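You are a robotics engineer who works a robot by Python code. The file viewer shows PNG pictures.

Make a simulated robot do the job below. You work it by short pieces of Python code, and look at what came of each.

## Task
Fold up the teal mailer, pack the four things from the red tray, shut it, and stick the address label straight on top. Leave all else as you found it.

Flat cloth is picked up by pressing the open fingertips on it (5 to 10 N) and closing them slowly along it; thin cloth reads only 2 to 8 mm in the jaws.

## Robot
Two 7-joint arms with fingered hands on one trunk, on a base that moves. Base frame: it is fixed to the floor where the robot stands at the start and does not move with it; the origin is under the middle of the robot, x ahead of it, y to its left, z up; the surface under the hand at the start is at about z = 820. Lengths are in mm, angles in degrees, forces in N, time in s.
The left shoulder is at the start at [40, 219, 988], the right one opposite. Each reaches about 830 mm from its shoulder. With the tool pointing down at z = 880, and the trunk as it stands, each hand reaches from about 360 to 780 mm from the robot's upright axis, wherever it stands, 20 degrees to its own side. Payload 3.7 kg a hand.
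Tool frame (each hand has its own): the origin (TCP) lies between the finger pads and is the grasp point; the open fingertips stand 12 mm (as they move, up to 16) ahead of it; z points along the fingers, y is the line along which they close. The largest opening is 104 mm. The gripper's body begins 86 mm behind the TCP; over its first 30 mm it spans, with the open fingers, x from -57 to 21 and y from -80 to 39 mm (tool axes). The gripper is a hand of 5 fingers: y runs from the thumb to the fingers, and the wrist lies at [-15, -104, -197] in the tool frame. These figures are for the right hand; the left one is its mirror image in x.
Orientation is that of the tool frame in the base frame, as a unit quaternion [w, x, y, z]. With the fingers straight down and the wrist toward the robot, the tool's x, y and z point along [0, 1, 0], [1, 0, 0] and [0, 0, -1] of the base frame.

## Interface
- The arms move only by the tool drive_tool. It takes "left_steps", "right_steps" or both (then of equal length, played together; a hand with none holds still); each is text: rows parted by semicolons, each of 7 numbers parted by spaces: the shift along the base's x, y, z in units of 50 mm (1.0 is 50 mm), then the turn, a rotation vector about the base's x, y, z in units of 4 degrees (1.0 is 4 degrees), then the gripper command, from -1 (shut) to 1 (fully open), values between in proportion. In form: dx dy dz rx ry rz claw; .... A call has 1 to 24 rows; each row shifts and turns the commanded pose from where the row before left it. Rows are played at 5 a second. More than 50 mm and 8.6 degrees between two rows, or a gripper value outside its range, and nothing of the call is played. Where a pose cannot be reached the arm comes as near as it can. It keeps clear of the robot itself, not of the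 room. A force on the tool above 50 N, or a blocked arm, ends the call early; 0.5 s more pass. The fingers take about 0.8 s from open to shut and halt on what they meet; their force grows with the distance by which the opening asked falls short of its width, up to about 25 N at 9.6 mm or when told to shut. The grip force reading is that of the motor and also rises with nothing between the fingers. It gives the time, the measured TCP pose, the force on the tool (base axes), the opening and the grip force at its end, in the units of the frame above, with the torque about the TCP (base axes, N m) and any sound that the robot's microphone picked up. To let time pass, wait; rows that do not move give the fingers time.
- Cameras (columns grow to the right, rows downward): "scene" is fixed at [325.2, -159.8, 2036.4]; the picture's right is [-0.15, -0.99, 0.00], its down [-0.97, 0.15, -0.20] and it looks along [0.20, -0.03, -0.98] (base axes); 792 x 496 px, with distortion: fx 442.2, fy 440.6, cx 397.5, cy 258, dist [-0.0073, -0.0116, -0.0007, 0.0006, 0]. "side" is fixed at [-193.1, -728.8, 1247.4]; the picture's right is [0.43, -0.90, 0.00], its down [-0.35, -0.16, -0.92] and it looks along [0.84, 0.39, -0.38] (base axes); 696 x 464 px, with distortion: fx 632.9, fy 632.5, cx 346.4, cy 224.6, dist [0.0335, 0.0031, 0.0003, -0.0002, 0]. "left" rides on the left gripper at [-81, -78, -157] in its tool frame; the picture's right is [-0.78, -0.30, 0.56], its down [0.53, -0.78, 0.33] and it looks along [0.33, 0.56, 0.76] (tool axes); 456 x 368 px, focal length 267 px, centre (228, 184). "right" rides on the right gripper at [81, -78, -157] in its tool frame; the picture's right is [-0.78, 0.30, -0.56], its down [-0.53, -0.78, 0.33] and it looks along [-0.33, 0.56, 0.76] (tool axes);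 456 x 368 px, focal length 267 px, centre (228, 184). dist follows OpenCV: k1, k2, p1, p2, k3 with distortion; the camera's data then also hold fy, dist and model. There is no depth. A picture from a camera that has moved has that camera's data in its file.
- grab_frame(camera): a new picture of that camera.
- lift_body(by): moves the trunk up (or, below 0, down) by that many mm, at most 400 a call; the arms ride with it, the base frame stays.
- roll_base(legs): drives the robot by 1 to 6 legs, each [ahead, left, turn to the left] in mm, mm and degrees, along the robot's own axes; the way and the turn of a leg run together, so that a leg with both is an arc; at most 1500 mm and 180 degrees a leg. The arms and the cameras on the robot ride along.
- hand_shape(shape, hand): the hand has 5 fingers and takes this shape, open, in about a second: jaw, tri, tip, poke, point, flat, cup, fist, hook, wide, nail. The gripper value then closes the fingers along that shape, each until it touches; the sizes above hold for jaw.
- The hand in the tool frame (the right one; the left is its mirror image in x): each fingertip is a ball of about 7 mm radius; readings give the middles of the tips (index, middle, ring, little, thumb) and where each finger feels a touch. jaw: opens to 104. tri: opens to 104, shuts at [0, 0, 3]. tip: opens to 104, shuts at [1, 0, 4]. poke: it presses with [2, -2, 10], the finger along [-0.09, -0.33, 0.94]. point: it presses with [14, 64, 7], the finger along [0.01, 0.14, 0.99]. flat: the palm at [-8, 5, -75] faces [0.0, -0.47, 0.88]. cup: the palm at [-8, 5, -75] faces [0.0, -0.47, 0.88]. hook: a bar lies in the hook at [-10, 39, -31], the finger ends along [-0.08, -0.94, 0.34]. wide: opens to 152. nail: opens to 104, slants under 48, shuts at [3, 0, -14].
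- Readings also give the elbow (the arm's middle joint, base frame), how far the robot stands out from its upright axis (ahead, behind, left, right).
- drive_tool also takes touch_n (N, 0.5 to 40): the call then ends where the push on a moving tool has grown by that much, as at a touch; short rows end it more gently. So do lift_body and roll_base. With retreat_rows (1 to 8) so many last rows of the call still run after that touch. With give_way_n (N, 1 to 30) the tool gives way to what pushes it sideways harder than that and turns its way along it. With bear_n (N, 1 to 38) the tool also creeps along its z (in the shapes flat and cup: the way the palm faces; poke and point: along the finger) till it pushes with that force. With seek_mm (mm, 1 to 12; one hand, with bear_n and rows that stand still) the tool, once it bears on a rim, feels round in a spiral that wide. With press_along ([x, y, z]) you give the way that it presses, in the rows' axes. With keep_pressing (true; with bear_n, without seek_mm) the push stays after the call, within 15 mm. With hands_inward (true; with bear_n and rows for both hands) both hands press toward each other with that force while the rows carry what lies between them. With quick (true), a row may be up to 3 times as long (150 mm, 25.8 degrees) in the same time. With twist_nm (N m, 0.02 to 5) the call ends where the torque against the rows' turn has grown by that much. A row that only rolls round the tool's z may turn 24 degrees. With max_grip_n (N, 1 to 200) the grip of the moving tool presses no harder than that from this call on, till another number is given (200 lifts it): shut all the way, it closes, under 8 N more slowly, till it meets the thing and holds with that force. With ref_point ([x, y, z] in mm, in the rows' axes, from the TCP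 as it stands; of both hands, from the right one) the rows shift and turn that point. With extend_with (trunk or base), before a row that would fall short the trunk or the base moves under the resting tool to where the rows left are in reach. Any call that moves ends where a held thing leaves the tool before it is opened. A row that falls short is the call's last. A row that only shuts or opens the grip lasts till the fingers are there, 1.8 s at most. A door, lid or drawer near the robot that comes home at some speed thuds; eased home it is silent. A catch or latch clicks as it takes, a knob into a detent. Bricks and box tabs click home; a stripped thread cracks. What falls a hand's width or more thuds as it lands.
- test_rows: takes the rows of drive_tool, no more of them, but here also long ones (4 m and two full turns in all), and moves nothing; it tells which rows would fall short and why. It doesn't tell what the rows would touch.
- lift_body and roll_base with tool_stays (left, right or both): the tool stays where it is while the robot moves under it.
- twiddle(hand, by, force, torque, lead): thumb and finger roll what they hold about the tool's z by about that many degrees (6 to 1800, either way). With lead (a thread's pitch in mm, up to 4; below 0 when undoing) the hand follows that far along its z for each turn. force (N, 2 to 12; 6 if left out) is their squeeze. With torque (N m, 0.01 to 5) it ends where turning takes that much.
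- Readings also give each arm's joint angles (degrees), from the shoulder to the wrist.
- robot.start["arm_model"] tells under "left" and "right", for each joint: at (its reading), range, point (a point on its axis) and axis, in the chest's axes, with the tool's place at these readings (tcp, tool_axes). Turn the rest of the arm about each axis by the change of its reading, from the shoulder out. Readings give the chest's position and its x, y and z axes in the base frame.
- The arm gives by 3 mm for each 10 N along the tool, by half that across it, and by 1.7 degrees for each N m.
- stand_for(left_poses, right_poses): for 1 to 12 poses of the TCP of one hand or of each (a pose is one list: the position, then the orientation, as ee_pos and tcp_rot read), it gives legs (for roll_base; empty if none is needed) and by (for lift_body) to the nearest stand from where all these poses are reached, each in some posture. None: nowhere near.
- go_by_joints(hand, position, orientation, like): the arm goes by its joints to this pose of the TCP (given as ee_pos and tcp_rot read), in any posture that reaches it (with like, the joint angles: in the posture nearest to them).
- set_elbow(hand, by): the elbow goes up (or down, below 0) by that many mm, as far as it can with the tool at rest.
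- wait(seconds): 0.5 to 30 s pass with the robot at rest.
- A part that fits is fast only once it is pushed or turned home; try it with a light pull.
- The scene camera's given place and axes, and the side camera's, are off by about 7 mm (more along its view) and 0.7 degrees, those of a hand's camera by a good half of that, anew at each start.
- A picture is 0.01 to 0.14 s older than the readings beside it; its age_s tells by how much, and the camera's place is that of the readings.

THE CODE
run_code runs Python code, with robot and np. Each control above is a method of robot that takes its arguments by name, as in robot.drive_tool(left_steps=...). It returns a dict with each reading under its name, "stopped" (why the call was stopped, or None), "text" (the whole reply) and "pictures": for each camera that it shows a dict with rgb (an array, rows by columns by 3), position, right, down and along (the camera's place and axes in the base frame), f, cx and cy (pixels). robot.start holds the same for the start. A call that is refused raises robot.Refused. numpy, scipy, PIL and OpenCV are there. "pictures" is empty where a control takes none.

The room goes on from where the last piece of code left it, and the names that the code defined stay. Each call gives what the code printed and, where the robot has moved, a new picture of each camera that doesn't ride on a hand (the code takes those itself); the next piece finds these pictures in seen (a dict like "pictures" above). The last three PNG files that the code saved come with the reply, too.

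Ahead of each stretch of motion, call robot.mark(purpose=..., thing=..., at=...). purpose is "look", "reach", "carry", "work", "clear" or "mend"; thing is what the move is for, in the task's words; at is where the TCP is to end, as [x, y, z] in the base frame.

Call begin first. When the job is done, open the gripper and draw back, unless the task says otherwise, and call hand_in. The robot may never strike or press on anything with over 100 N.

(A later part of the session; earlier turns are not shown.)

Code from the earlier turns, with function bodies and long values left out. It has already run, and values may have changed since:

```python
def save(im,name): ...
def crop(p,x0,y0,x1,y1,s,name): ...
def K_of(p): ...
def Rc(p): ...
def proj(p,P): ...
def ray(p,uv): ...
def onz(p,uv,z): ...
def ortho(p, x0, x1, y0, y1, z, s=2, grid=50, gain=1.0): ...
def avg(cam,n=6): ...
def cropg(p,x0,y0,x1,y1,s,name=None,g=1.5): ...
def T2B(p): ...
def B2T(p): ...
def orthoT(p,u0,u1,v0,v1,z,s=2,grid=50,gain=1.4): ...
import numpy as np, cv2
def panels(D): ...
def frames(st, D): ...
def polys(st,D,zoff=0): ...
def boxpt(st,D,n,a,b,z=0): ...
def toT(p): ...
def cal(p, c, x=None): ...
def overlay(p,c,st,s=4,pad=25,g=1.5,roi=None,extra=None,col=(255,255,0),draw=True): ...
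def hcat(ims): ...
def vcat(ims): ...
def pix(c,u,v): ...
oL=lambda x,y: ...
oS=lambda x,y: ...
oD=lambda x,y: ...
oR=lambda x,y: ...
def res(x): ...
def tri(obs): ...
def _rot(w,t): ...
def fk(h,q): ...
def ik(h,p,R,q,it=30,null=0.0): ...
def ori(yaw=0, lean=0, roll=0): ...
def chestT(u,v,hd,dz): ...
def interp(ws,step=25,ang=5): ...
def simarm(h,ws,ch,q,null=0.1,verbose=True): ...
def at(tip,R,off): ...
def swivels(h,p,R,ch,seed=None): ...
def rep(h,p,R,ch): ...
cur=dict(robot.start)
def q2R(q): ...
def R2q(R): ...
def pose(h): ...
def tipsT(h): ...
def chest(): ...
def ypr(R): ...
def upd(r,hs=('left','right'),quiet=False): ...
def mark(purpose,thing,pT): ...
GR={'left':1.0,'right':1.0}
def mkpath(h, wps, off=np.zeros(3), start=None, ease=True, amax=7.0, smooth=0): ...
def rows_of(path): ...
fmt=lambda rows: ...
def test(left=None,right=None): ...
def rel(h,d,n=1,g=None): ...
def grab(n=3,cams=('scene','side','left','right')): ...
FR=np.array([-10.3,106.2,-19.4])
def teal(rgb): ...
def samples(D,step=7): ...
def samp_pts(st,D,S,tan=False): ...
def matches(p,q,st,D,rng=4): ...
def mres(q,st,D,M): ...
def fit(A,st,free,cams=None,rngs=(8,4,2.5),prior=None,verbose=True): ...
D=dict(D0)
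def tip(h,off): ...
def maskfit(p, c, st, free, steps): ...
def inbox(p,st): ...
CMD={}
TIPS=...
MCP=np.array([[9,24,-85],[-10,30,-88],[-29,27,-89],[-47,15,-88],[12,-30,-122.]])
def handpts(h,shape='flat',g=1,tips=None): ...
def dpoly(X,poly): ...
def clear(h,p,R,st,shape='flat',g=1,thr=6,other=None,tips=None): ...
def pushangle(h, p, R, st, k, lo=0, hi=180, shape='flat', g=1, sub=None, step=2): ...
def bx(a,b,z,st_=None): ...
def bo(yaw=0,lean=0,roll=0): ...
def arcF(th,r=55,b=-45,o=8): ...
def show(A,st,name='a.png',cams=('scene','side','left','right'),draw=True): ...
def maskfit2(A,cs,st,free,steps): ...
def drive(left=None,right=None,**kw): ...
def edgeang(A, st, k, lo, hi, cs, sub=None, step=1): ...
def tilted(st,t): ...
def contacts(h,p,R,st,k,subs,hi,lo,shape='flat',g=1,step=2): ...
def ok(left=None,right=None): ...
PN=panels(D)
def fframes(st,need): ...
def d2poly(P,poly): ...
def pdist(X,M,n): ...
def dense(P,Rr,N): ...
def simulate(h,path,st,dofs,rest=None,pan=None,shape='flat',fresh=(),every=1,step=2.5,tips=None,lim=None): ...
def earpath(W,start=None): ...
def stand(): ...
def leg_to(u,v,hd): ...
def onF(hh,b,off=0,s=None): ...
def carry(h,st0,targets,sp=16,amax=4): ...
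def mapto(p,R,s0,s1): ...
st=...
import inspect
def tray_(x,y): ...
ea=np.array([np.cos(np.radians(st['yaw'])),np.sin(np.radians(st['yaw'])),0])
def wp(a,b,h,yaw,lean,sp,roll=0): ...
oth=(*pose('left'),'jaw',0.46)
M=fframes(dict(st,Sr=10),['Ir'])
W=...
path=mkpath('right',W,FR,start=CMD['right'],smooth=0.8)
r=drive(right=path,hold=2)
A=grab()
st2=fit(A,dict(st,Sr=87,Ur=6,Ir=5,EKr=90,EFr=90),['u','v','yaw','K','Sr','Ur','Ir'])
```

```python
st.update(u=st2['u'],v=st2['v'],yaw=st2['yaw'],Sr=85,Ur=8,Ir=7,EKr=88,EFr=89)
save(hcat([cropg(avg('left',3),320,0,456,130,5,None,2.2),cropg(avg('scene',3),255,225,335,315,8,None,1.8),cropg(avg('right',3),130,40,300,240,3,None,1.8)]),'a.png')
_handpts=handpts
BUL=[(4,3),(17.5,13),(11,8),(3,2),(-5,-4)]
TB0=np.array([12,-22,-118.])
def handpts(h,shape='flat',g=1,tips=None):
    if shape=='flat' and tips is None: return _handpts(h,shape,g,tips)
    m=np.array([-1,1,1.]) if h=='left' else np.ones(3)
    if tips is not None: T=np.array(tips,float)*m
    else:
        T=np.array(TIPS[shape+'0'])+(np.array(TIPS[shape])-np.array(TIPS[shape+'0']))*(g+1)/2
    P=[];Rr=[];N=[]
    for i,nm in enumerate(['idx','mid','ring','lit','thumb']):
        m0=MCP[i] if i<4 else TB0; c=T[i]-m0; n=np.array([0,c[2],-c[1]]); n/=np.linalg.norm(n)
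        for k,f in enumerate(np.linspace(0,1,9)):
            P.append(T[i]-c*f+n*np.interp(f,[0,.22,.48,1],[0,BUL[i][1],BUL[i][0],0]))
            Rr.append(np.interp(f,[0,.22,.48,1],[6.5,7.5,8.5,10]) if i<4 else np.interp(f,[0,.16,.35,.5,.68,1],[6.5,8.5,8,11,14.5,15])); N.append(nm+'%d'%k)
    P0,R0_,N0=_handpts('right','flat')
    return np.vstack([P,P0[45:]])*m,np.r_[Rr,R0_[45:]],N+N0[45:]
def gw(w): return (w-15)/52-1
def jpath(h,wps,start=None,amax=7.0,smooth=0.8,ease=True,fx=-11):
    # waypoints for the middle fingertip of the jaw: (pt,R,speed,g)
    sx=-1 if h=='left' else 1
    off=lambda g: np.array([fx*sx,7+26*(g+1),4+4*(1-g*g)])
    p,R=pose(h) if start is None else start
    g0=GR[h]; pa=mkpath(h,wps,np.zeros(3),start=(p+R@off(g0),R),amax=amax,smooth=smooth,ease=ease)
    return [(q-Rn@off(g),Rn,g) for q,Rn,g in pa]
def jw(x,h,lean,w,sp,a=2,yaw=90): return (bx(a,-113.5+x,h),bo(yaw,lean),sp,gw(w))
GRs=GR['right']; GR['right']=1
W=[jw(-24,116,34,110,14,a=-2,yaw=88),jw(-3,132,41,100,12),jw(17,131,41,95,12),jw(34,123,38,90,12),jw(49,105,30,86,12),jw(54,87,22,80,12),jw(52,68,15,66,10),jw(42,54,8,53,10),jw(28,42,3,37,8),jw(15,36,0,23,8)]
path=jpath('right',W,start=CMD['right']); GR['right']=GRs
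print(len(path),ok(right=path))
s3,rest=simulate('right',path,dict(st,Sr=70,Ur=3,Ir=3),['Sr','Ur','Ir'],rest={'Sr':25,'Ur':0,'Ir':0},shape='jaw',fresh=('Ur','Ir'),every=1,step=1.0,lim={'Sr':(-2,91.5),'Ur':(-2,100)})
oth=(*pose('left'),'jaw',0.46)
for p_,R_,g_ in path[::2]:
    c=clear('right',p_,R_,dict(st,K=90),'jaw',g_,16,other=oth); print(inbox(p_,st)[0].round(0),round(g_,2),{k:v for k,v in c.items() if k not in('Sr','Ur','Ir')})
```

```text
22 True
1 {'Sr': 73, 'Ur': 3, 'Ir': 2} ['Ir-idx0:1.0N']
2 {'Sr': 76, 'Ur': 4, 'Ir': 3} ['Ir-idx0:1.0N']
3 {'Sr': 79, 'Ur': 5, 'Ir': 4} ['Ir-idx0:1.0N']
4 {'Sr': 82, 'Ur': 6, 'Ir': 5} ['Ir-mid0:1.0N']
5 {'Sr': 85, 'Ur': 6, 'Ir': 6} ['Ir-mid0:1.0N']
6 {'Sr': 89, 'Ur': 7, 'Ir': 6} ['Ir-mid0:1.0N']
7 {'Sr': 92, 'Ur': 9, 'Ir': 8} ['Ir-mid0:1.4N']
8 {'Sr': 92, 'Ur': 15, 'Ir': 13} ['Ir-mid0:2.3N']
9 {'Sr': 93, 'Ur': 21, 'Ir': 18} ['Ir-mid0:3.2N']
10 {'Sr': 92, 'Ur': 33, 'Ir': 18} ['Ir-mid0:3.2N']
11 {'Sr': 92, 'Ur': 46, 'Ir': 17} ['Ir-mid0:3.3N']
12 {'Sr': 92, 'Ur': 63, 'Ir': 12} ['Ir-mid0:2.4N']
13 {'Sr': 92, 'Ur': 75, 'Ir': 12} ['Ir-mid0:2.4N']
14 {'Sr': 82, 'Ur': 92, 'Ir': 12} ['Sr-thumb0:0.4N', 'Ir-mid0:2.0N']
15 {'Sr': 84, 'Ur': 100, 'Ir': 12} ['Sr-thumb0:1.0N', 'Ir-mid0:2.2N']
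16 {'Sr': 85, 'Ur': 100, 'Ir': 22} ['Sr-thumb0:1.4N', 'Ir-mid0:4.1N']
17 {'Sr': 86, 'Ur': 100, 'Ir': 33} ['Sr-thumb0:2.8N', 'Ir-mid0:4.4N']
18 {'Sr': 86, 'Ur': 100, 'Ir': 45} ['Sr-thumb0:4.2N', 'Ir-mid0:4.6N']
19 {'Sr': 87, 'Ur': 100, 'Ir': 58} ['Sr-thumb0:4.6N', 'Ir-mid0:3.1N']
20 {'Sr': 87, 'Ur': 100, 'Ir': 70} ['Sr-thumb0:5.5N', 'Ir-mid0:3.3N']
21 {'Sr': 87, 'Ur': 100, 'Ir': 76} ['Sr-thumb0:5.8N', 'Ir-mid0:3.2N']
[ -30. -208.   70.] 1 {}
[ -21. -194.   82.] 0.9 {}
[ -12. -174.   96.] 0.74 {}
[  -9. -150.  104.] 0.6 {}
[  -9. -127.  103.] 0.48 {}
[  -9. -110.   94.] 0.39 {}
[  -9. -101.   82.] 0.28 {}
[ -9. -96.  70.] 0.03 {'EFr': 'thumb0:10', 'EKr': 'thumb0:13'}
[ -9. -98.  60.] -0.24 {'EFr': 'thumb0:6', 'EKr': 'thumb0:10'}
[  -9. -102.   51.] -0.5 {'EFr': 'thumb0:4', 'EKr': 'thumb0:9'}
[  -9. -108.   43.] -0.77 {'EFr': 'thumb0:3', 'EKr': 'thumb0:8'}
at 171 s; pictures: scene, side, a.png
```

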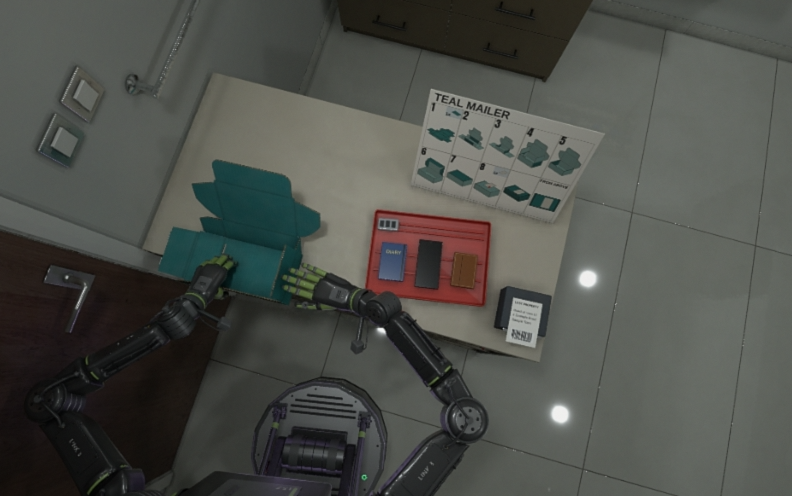

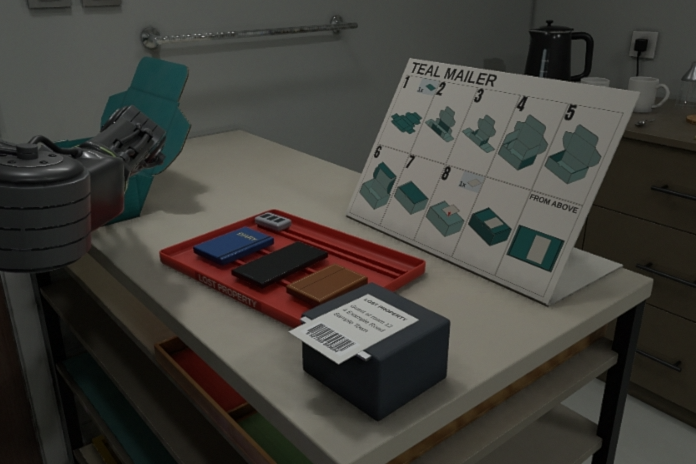

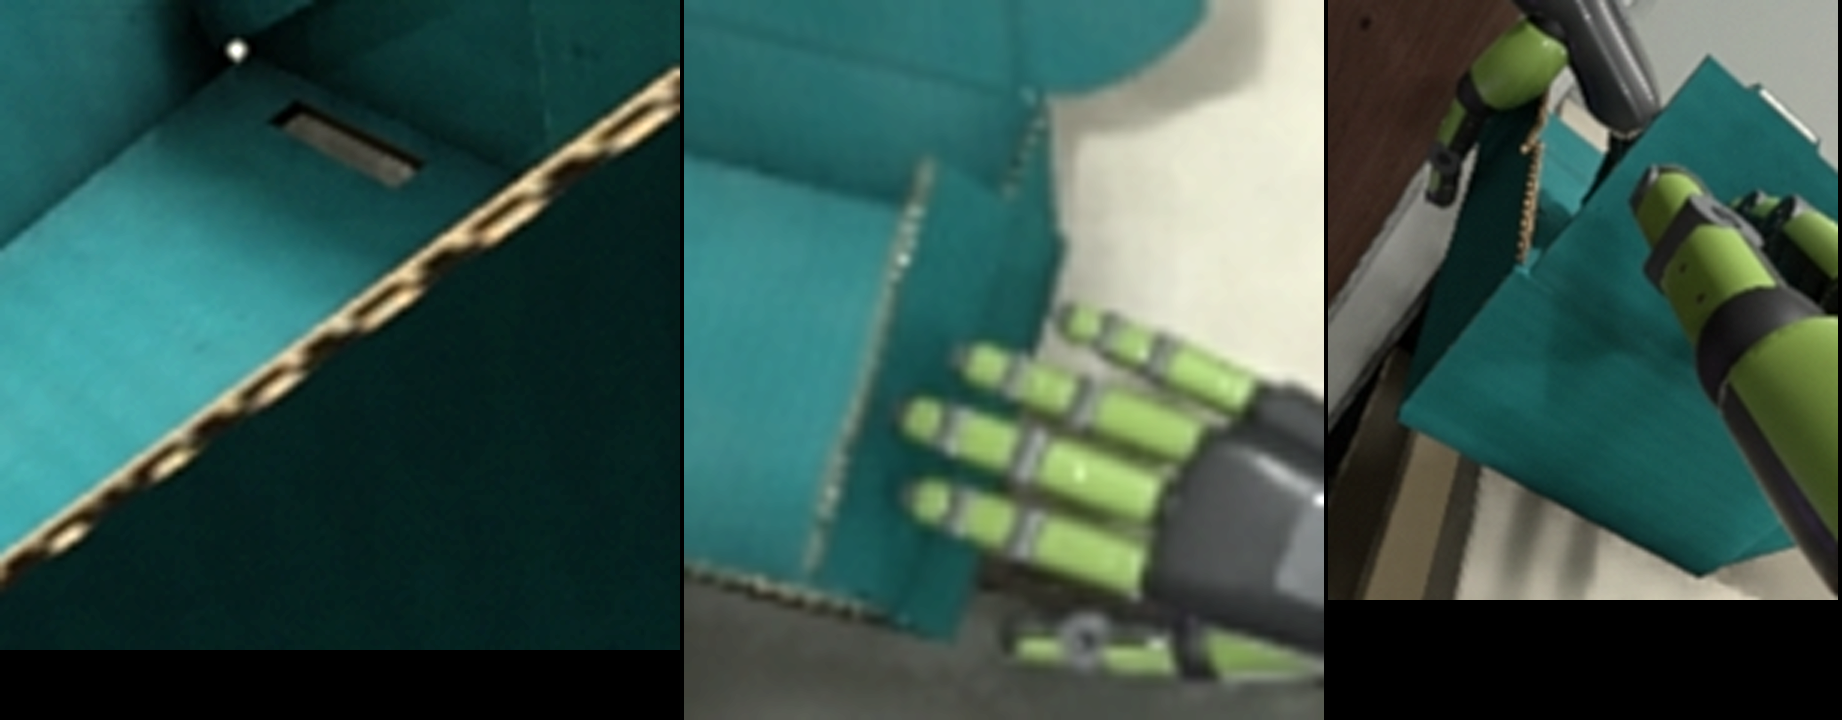

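```python
print(cur['left_fingertips'],cur['left_gripper_width'],cur['left_grasp_force'],ypr(pose('left')[1]),inbox(tipsT('left'),st).round(0).tolist())
mark('work','teal mailer: roll the right inner wall over the ears',path[-1][0])
r=robot.hand_shape(shape='jaw',hand='right'); upd(r); GR['right']=1
print(cur['right_fingertips'],inbox(tipsT('right'),st).round(0).tolist())
A=grab()
st2=fit(A,dict(st,Sr=72,Ur=5,Ir=5,EKr=80,EFr=88),['u','v','yaw','K','Sr','Ur','Ir'],cams=['scene','left','right'])
show(A,st2,'a.png')
```

```text
[[-6.1, 44.8, 3.1], [12.1, 43.9, 1.5], [28.1, 33.5, 0.6], [42.2, 36.4, -12.8], [0.3, -40.7, 3.7]] 67.7 0.7 [0.7 9.2 0.2] [[4.0, 56.0, 8.0], [3.0, 74.0, 9.0], [-7.0, 91.0, 9.0], [-6.0, 105.0, 22.0], [-80.0, 64.0, -6.0]]
t=172.0  {'left_still pressing with': 20, 'left_touch': [[-10.4, 47.1, 10.3], [8.9, 43.5, 9.7], None, None, [-8.4, -18.2, -74.1]], 'right_touch': [None, [-9.8, 73.8, -11.0], None, None, None]}
  l p [402.9 481.  825.7] ypr [0.7 9.2 0.2] F [ 1.7  0.7 20.4] w 67.7 g 0.2 elb [  40.  668. 1042.] q [76, 55, -88, 106, 42, -52, 57]
  r p [422.7 209.9 893. ] ypr [85.9 22.   0.3] F [ 0.6 -0.5  0.6] w 100.1 g 0.2 elb [ 244. -192. 1050.] q [80, 42, -86, 87, 125, -41, -51]
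[[6.3, 61.0, 2.1], [-10.9, 61.6, 4.0], [-27.6, 62.8, -0.3], [-43.2, 59.6, -19.9], [8.2, -53.8, 4.2]] [[-29.0, -151.0, 92.0], [-12.0, -151.0, 90.0], [5.0, -153.0, 95.0], [19.0, -165.0, 112.0], [-42.0, -256.0, 47.0]]
u=443.9(0.5) v=420.7(0.5) yaw=1.4(0.1) K=59.9(0.1) Sr=78.9(2.9) Ur=-9.3(23.9) Ir=-3.8(25.6) {'scene': (157, 0.45), 'left': (26, 0.82), 'right': (56, 0.76)}
at 172 s; pictures: scene, side, a.png
```

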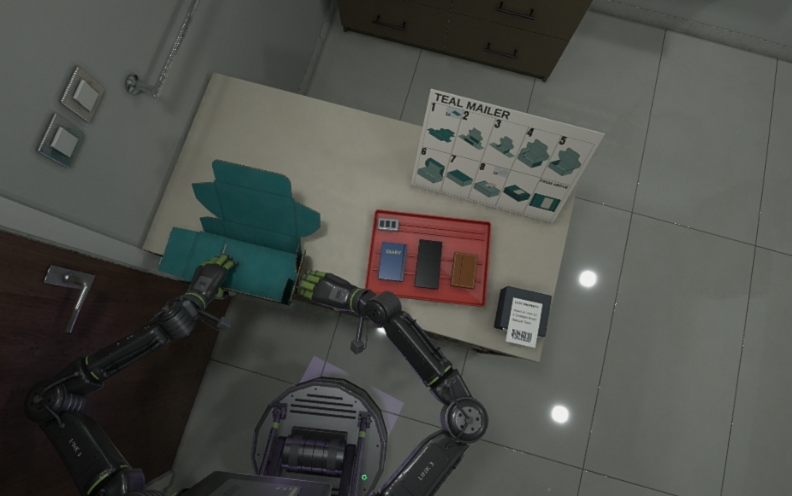

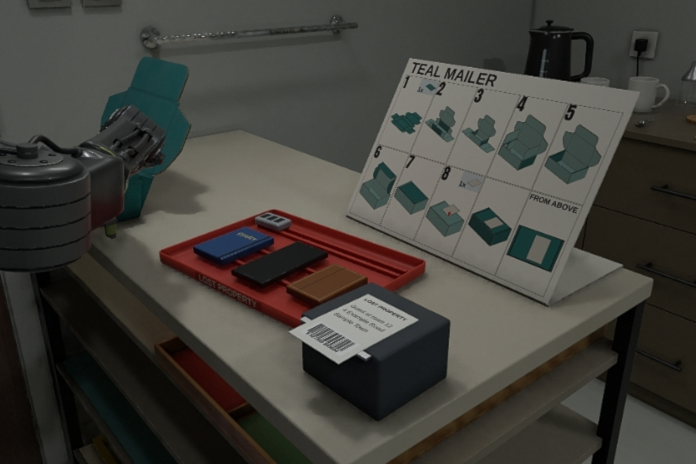

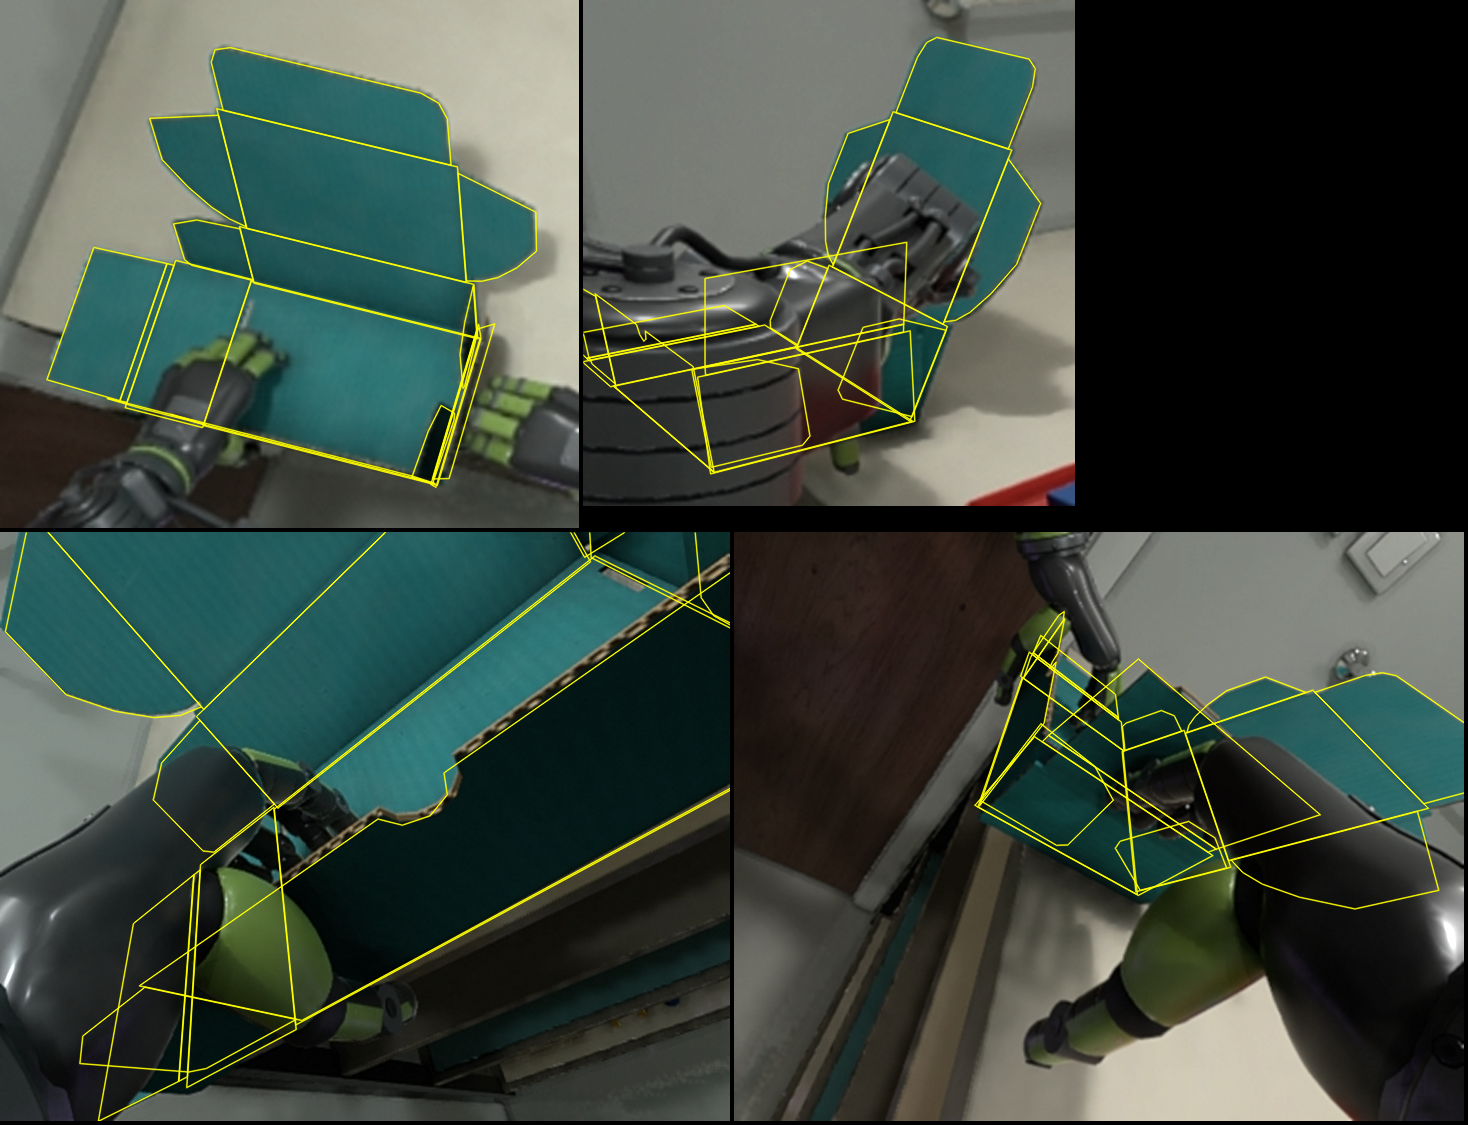

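```python
st.update(u=444.5,v=419.5,yaw=1.5,K=60)
W=[jw(-24,116,34,105,14,a=-2,yaw=88),jw(-3,132,41,92,12),jw(17,131,41,84,12),jw(34,123,38,84,12),jw(49,107,30,84,12),jw(55,90,23,84,12)]
path=jpath('right',W,start=pose('right'))
if ok(right=path):
    r=drive(right=path,hold=2,touch_n=6)
    print(r.get('right_touch'),r.get('left_still pressing with'),B2T(r['left_contact_force']),r.get('right_mean force'))
    print(cur['right_fingertips'],inbox(tipsT('right'),st).round(0).tolist())
    A=grab()
    st2=fit(A,dict(st,Sr=90,Ur=60,Ir=25,EKr=90,EFr=90),['u','v','yaw','K','Sr','Ur','Ir'],cams=['scene','side','left','right'])
    show(A,st2,'a.png',draw=False); show(A,st2,'b.png')
```

```text
t=180.4 STOP: stopped in row 13 (right hand): the force on the tool changed by as much as was asked; the commanded pose now lies on the row's line, as far along as the tool got {'left_still pressing with': 20, 'left_touch': [[-10.2, 46.5, 11.1], [9.5, 43.7, 9.7], None, None, [-9.3, -18.6, -74.6]], 'right_touch': [None, [-9.0, 42.4, 11.8], None, None, None], "right joints allow a turn about the tool's z of": [40.0, -50.0], 'stopped in row 13 (right hand)': "the force on the tool changed by as much as was asked; the commanded pose now lies on the row's line, as far along as the tool got"}
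  r p [438.1 315.5 910.2] ypr [91.  27.9  0.3] F [ 0.2 -0.5  1.1] w 70.9 g 0.0 elb [ 272.  -98. 1039.] q [80, 24, -82, 70, 131, -43, -59]
[None, [-9.0, 42.4, 11.8], None, None, None] 20 [ 1.2 -0.4 20.4] None
[[6.7, 42.2, 4.2], [-11.4, 41.7, 4.3], [-27.3, 43.3, -0.2], [-43.4, 44.1, -12.7], [0.2, -42.9, 2.7]] [[-15.0, -64.0, 104.0], [3.0, -65.0, 104.0], [19.0, -66.0, 108.0], [35.0, -71.0, 120.0], [-10.0, -140.0, 66.0]]
u=444.9(0.4) v=419.6(0.4) yaw=1.6(0.1) K=60.9(0.1) Sr=54.3(6.7) Ur=60.0(10.0) Ir=25.0(10.0) {'scene': (161, 0.25), 'side': (98, 0.47), 'left': (28, 0.68), 'right': (30, 1.56)}
at 180 s; pictures: scene, side, a.png, b.png
```

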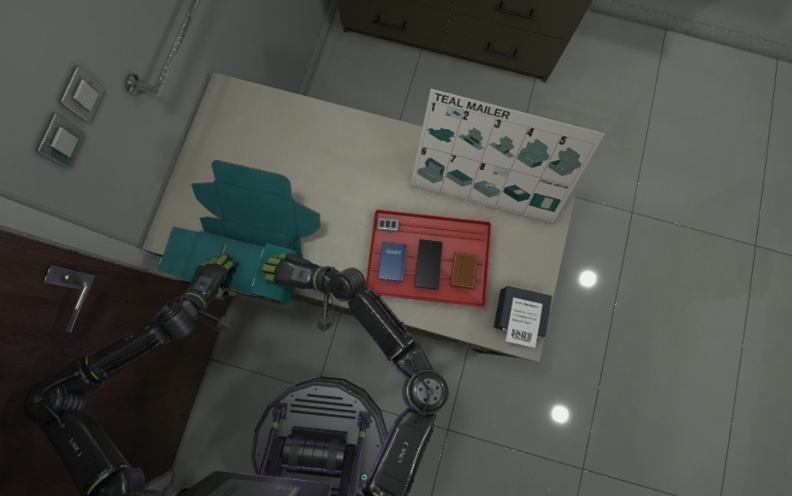

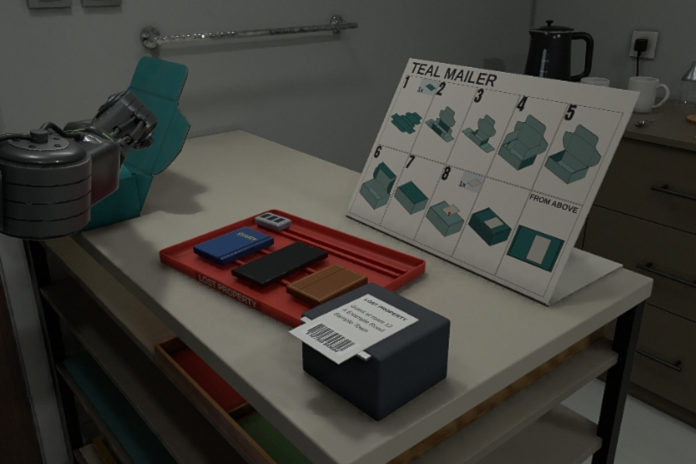

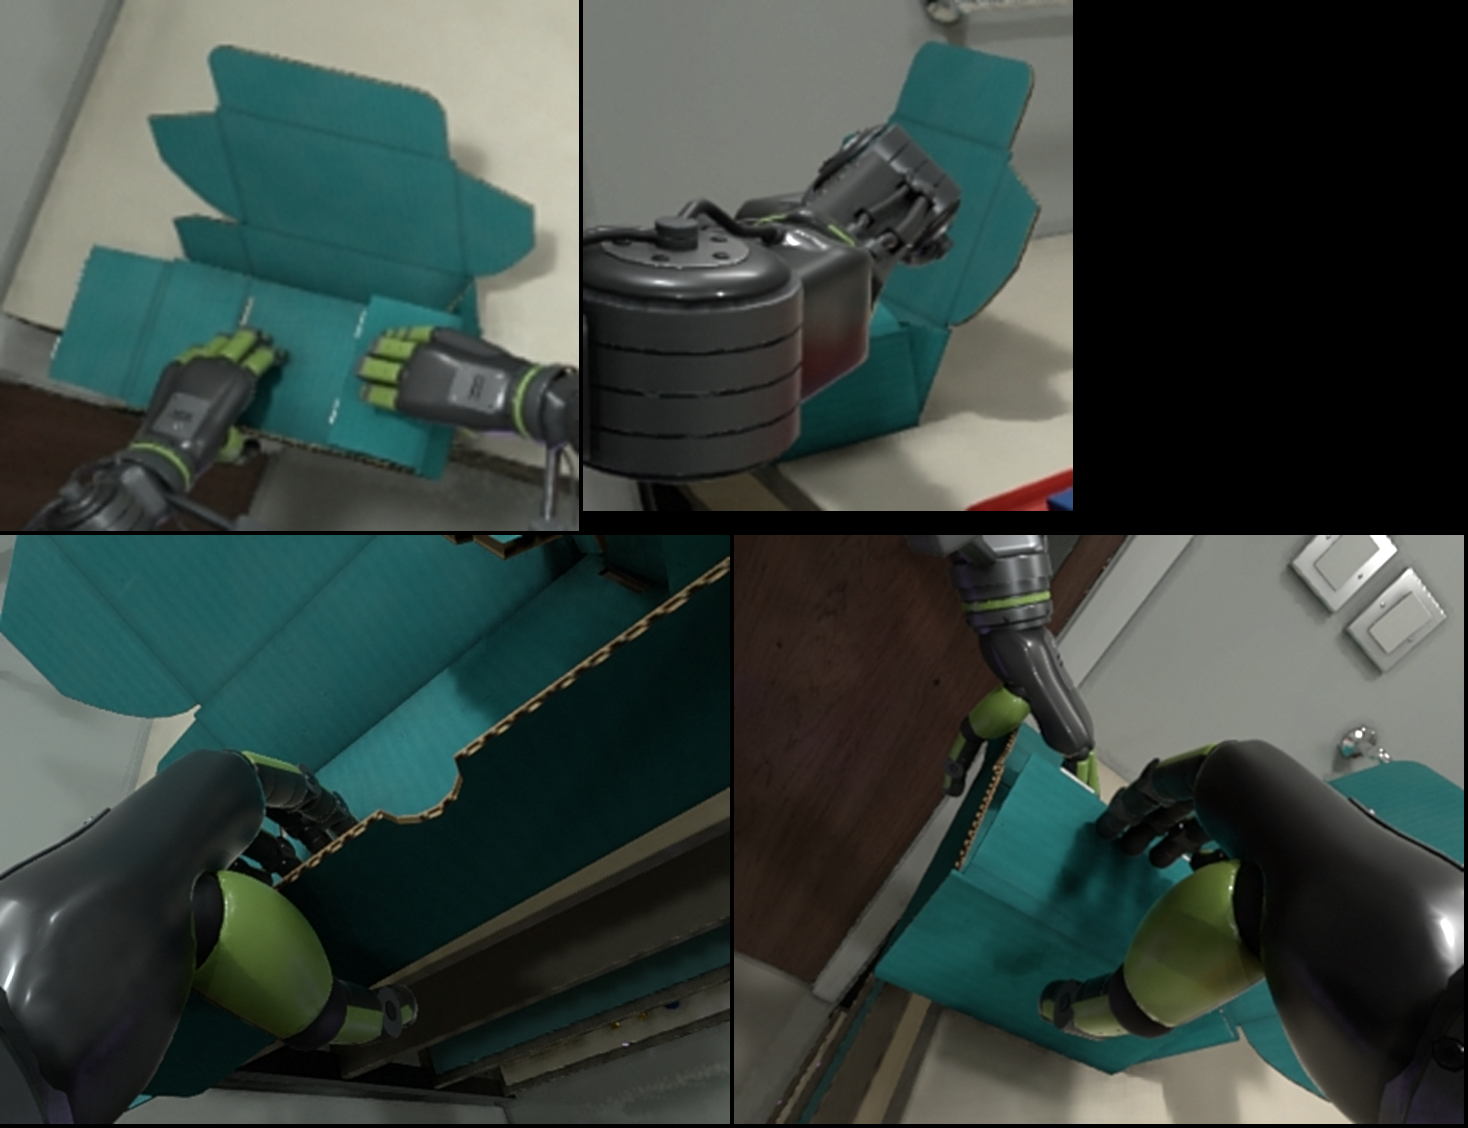

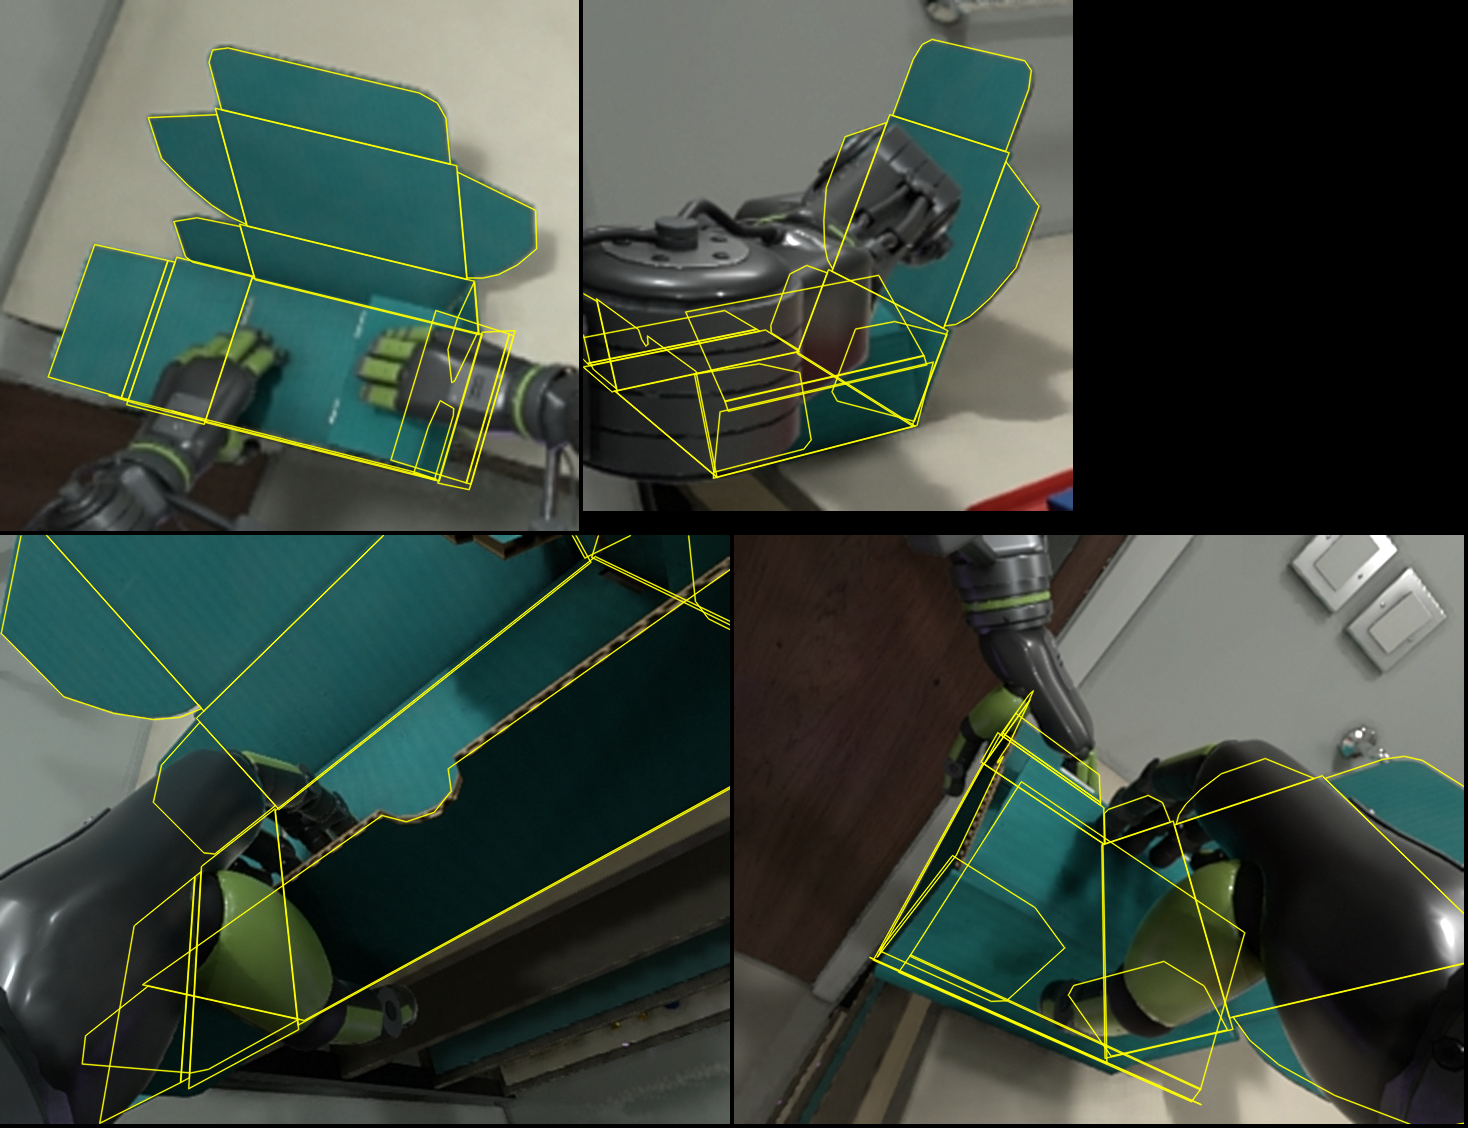

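```python
B={c:avg(c,4) for c in ('scene','side','left','right')}
save(hcat([cropg(B['left'],260,0,456,130,4,None,2.5),cropg(B['scene'],245,225,325,315,8,None,1.8),cropg(B['side'],85,165,175,235,6,None,2.2)]),'a.png')
best=[]
for S in (86,90,94,98):
  for th in (55,65,75):
    s=fit(B,dict(st,Sr=S,Ur=th/2,Ir=th/2,EKr=110,EFr=90),['Sr','Ur','Ir'],rngs=(4,2.5),prior={'Ur':5,'Ir':5})
st2=s
print(r['text'][:300])
```

```text
Sr=80.9(1.4) Ur=27.5(5.0) Ir=27.5(5.0) {'scene': (178, 0.55), 'side': (96, 0.95), 'left': (26, 1.58), 'right': (23, 0.81)}
Sr=80.9(1.4) Ur=32.5(5.0) Ir=32.5(5.0) {'scene': (178, 0.55), 'side': (96, 0.95), 'left': (26, 1.58), 'right': (23, 0.81)}
Sr=80.9(1.4) Ur=38.1(3.7) Ir=38.1(3.8) {'scene': (178, 0.55), 'side': (96, 0.95), 'left': (26, 1.58), 'right': (26, 0.8)}
Sr=81.3(3.3) Ur=27.5(5.0) Ir=27.5(5.0) {'scene': (174, 0.56), 'side': (95, 0.95), 'left': (26, 1.58), 'right': (23, 0.81)}
Sr=81.3(3.3) Ur=32.5(5.0) Ir=32.5(5.0) {'scene': (174, 0.56), 'side': (95, 0.95), 'left': (26, 1.58), 'right': (23, 0.81)}
Sr=81.4(3.4) Ur=37.9(3.6) Ir=37.9(3.7) {'scene': (174, 0.56), 'side': (95, 0.95), 'left': (26, 1.58), 'right': (27, 0.78)}
Sr=87.5(18.6) Ur=27.5(5.0) Ir=27.5(5.0) {'scene': (169, 0.64), 'side': (95, 0.95), 'left': (26, 1.58), 'right': (23, 0.81)}
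Sr=87.5(18.6) Ur=32.5(5.0) Ir=32.5(5.0) {'scene': (169, 0.64), 'side': (95, 0.95), 'left': (26, 1.58), 'right': (23, 0.81)}
Sr=87.5(18.6) Ur=37.5(5.0) Ir=37.5(5.0) {'scene': (169, 0.64), 'side': (95, 0.95), 'left': (26, 1.58), 'right': (28, 0.83)}
Sr=96.0(11.1) Ur=27.5(5.0) Ir=27.5(5.0) {'scene': (168, 0.66), 'side': (96, 0.95), 'left': (26, 1.58), 'right': (23, 0.81)}
Sr=98.9(7.5) Ur=33.6(4.8) Ir=33.5(4.8) {'scene': (168, 0.66), 'side': (96, 0.98), 'left': (26, 1.58), 'right': (27, 0.78)}
Sr=96.0(11.1) Ur=37.5(5.0) Ir=37.5(5.0) {'scene': (168, 0.66), 'side': (96, 0.95), 'left': (26, 1.58), 'right': (28, 0.83)}
time: 180.4
left_ee_pos: [566.4, 269.8, 825.6]
left_tcp_rot: [0.066, 0.836, 0.544, 0.044]
left_contact_force: [0.9, -0.9, 20.4]
left_still pressing with: 20
left_torque: [-0.35, -0.91, 0.03]
left_gripper_width: 67.7
left_grasp_force: 0.5
left_shape: jaw
left_fingertips: [[-6.1, 44.8, 3.1], [10.8, 43
at 180 s; pictures: a.png
```

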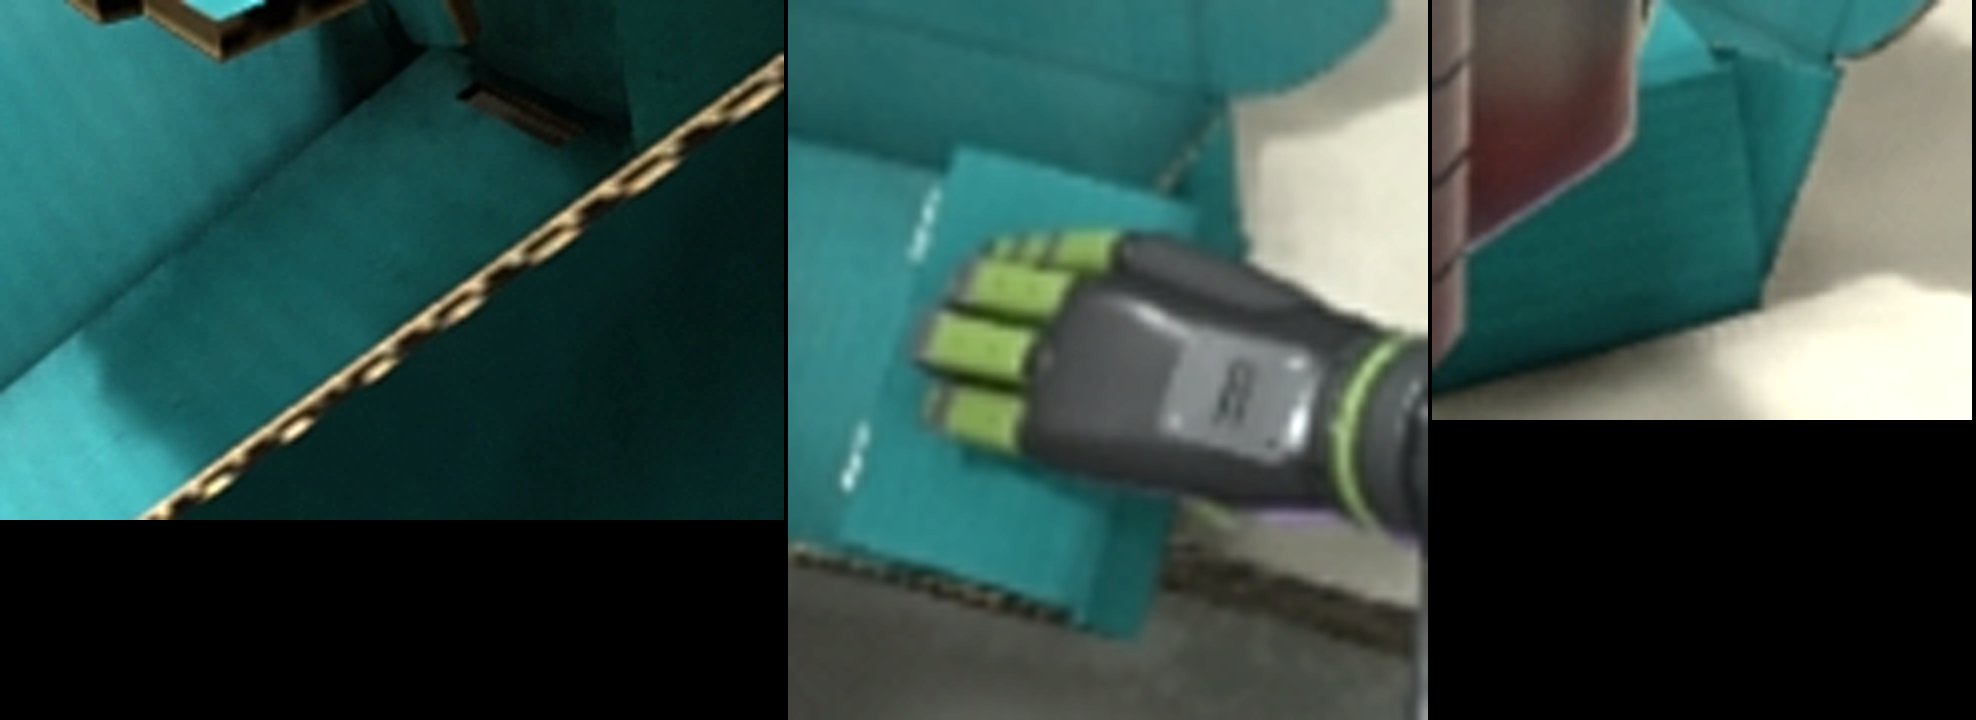

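```python
def ov(B,s,c,roi,k,g=2.0,only=None):
    x0,y0,x1,y1=roi; im=cropg(B[c],x0,y0,x1,y1,k,None,g).copy(); q=cal(B[c],c)
    for n,P in polys(s,D,-1).items():
        if only and n not in only: continue
        Pd=np.vstack([np.linspace(P[i],P[(i+1)%len(P)],6) for i in range(len(P))])
        uv=(proj(q,Pd)+0.5-[x0,y0])*k
        cv2.polylines(im,[np.clip(uv,-5e3,5e3).astype(np.int32)],True,(255,255,0) if n[0]!='E' else (255,80,80),1,cv2.LINE_AA)
    return im
rows=[]
for S,U,I,E in[(92,36,34,100),(96,33,30,112)]:
    s=dict(st,Sr=S,Ur=U,Ir=I,EKr=E,EFr=90,K=60.7,F=89)
    o=['Sr','Ur','Ir','EKr','K','base']
    rows.append(hcat([ov(B,s,'left',(290,0,456,110),4,3,o),ov(B,s,'scene',(245,235,315,310),6,1.8,o),ov(B,s,'side',(85,165,165,235),6,2.2,o),ov(B,s,'right',(70,110,290,340),2,2,o)]))
save(vcat(rows),'a.png')
```

```text
at 180 s; pictures: none, as the robot has not moved
```

```python
save(vcat(rows),'c.png'); print([r_.shape for r_ in rows])
```

```text
[(460, 2020, 3), (460, 2020, 3)]
at 180 s; pictures: none, as the robot has not moved
```

```python
_save=save
def save(im,name):
    im=np.asarray(im); k=min(1,1960/max(im.shape[:2]))
    if k<1: im=cv2.resize(im,None,fx=k,fy=k,interpolation=cv2.INTER_AREA)
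    _save(im,name)
save(vcat(rows),'c.png')
```

```text
at 180 s; pictures: c.png
```

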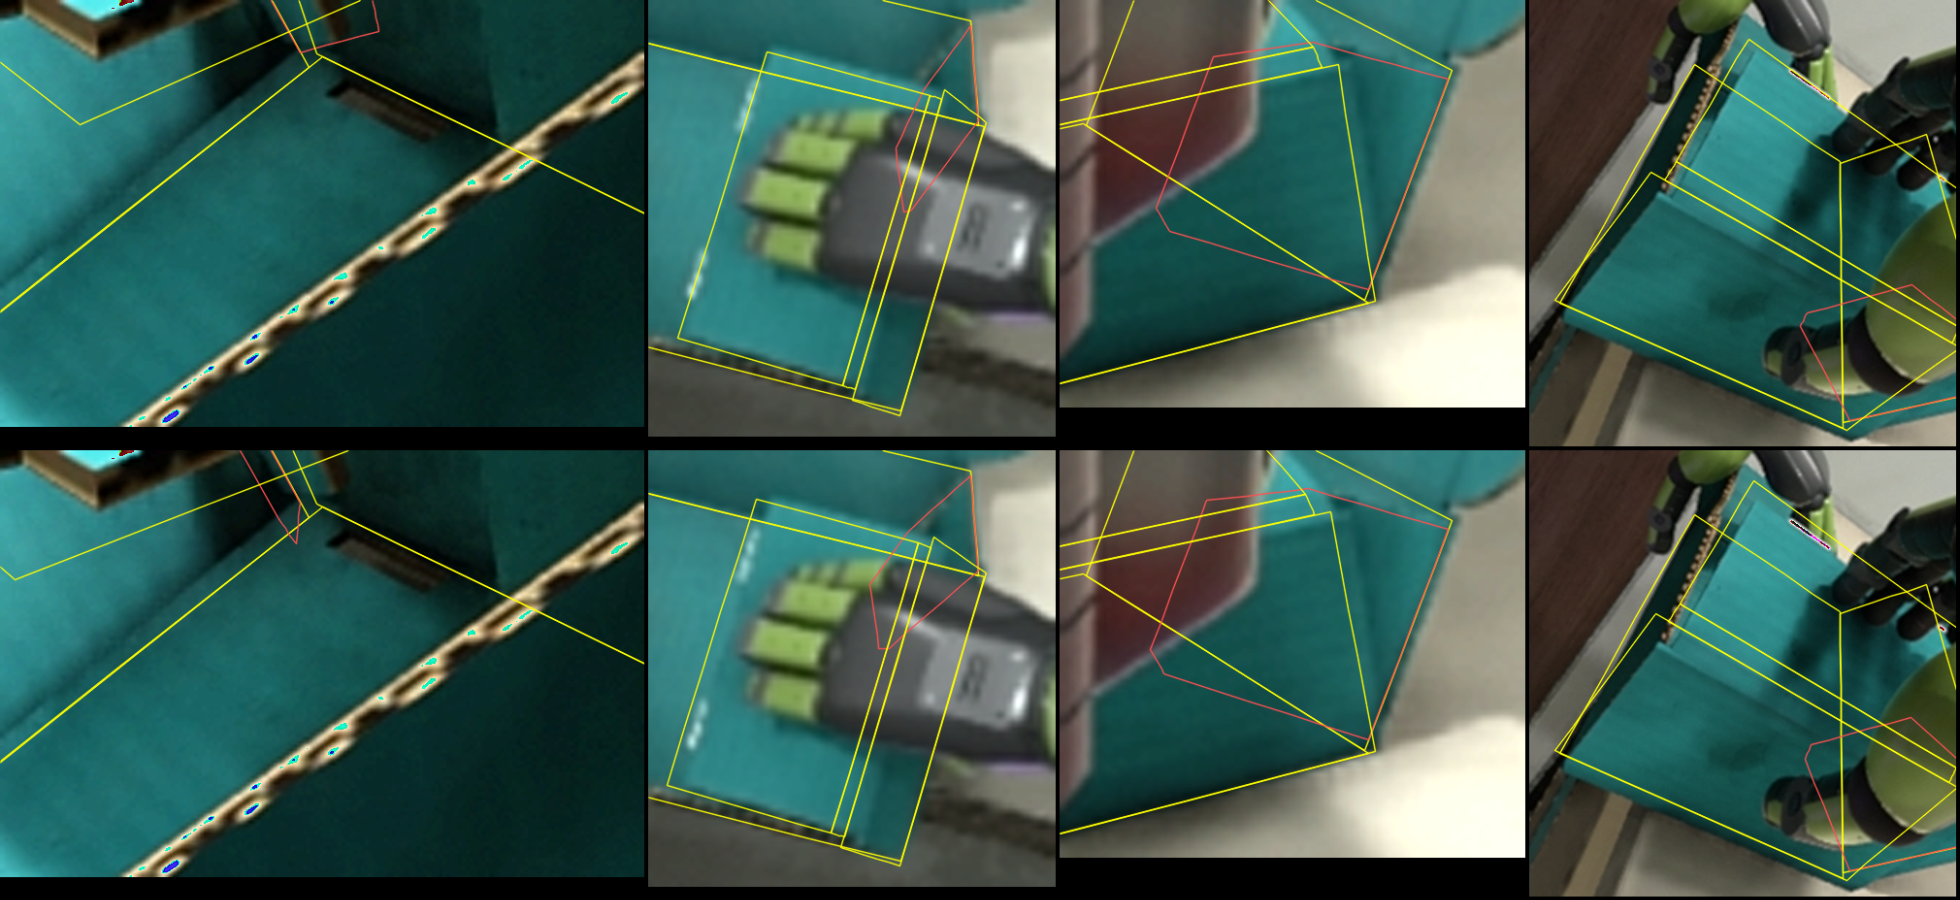

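```python
st.update(Sr=89.5,Ur=35,Ir=34,EKr=102,EFr=90,K=60.7,F=89)
def jp(a,b,h,yaw,lean,sp,g=1,roll=0): return (bx(a,b,h),bo(yaw,lean,roll),sp,g)
WR=[jp(0,-60,126,72,22,12,0.7),jp(-5,-46,142,48,15,14,1),jp(-6,-32,128,26,9,16,1),jp(-5,-28,75,13,6,26,1),jp(-4,-28,18,12,6,22,1)]
pr=jpath('right',WR,start=pose('right'),smooth=1.0)
pl0,Rl0=pose('left')
WL=[(pl0-ea*14+[0,0,12],None,7,1),(pl0-ea*16+[0,0,50],bo(0,4),20,1),(bx(-48,85,105),bo(2,-2,-3),28,1),(bx(-15,135,140),bo(6,-12,-10),28,1)]
pl=mkpath('left',WL,smooth=0.8)
pl=[pl[0]]*2+pl
n=max(len(pr),len(pl)); pr2=pr+[pr[-1]]*(n-len(pr)); pl2=pl+[pl[-1]]*(n-len(pl))
print(len(pr),len(pl),ok(left=pl2,right=pr2))
print('tool z of roll -10',bo(0,0,-10)[:,2])
s_=dict(st,F=76,Sr=30,Ur=5,Ir=5,EKr=76,EFr=86)
for (p1,R1,g1),(p2,R2,g2) in zip(pr2,pl2):
    print(inbox(p1,st)[0].round(0),clear('right',p1,R1,s_,'jaw',g1,8,other=(p2,R2,'jaw',g2)),'|',inbox(p2,st)[0].round(0),clear('left',p2,R2,s_,'jaw',g2,5))
print(stand(),chest()[0])
```

```text
TEST right hand would fall short: row 7, 8, 9, 10, 11, 12, 13 (row 7: joint 3, 5 at its end (1 is at the shoulder); short by 8.0 mm and 6.0 degrees; another posture of the arm reaches the last pose; with extend_with the robot looks for a place from which the rows are in reach)
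left fingertips at the last pose, as now bent (base frame): [[652.0, 309.0, 934.0], [656.0, 326.0, 932.0], [652.0, 345.0, 934.0], [661.0, 359.0, 943.0], [575.0, 340.0, 955.0]]
right fingertips at the last pose, as now bent (bas
17 14 False
tool z of roll -10 [ 0.  -0.2 -1. ]
[  -9. -104.   88.] {} | [-40.  63.   4.] {'base': 'mid0:0', 'F': 'thumb5:-12', 'table': 'mid0:2'}
[ -12. -104.   92.] {} | [-40.  63.   4.] {'base': 'mid0:0', 'F': 'thumb5:-12', 'table': 'mid0:2'}
[ -18. -104.  101.] {} | [-40.  63.   4.] {'base': 'mid0:0', 'F': 'thumb5:-12', 'table': 'mid0:2'}
[ -24. -104.  109.] {} | [-43.  63.   6.] {'base': 'mid0:3', 'F': 'thumb5:-14', 'table': 'mid0:5'}
[ -31. -100.  115.] {} | [-47.  63.  10.] {'F': 'thumb5:-7'}
[-38. -95. 120.] {} | [-52.  63.  15.] {'F': 'thumb5:1'}
[-44. -89. 125.] {} | [-55.  63.  27.] {}
[-51. -82. 128.] {} | [-55.  64.  45.] {}
[-56. -74. 128.] {} | [-54.  68.  65.] {}
[-59. -64. 126.] {'other': 'cam-cam:43'} | [-51.  78.  87.] {}
[-62. -54. 122.] {} | [-44.  91. 106.] {}
[-64. -45. 110.] {} | [-33. 108. 121.] {}
[-65. -37.  90.] {} | [-21. 126. 134.] {}
[-65. -31.  68.] {} | [-15. 135. 140.] {}
[-65. -30.  47.] {} | [-15. 135. 140.] {}
[-64. -30.  26.] {} | [-15. 135. 140.] {}
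[-64. -30.  16.] {} | [-15. 135. 140.] {}
[-108.1  167.7   10.1] [-110.2  168.9 1090.7]
at 180 s; pictures: scene, side
```

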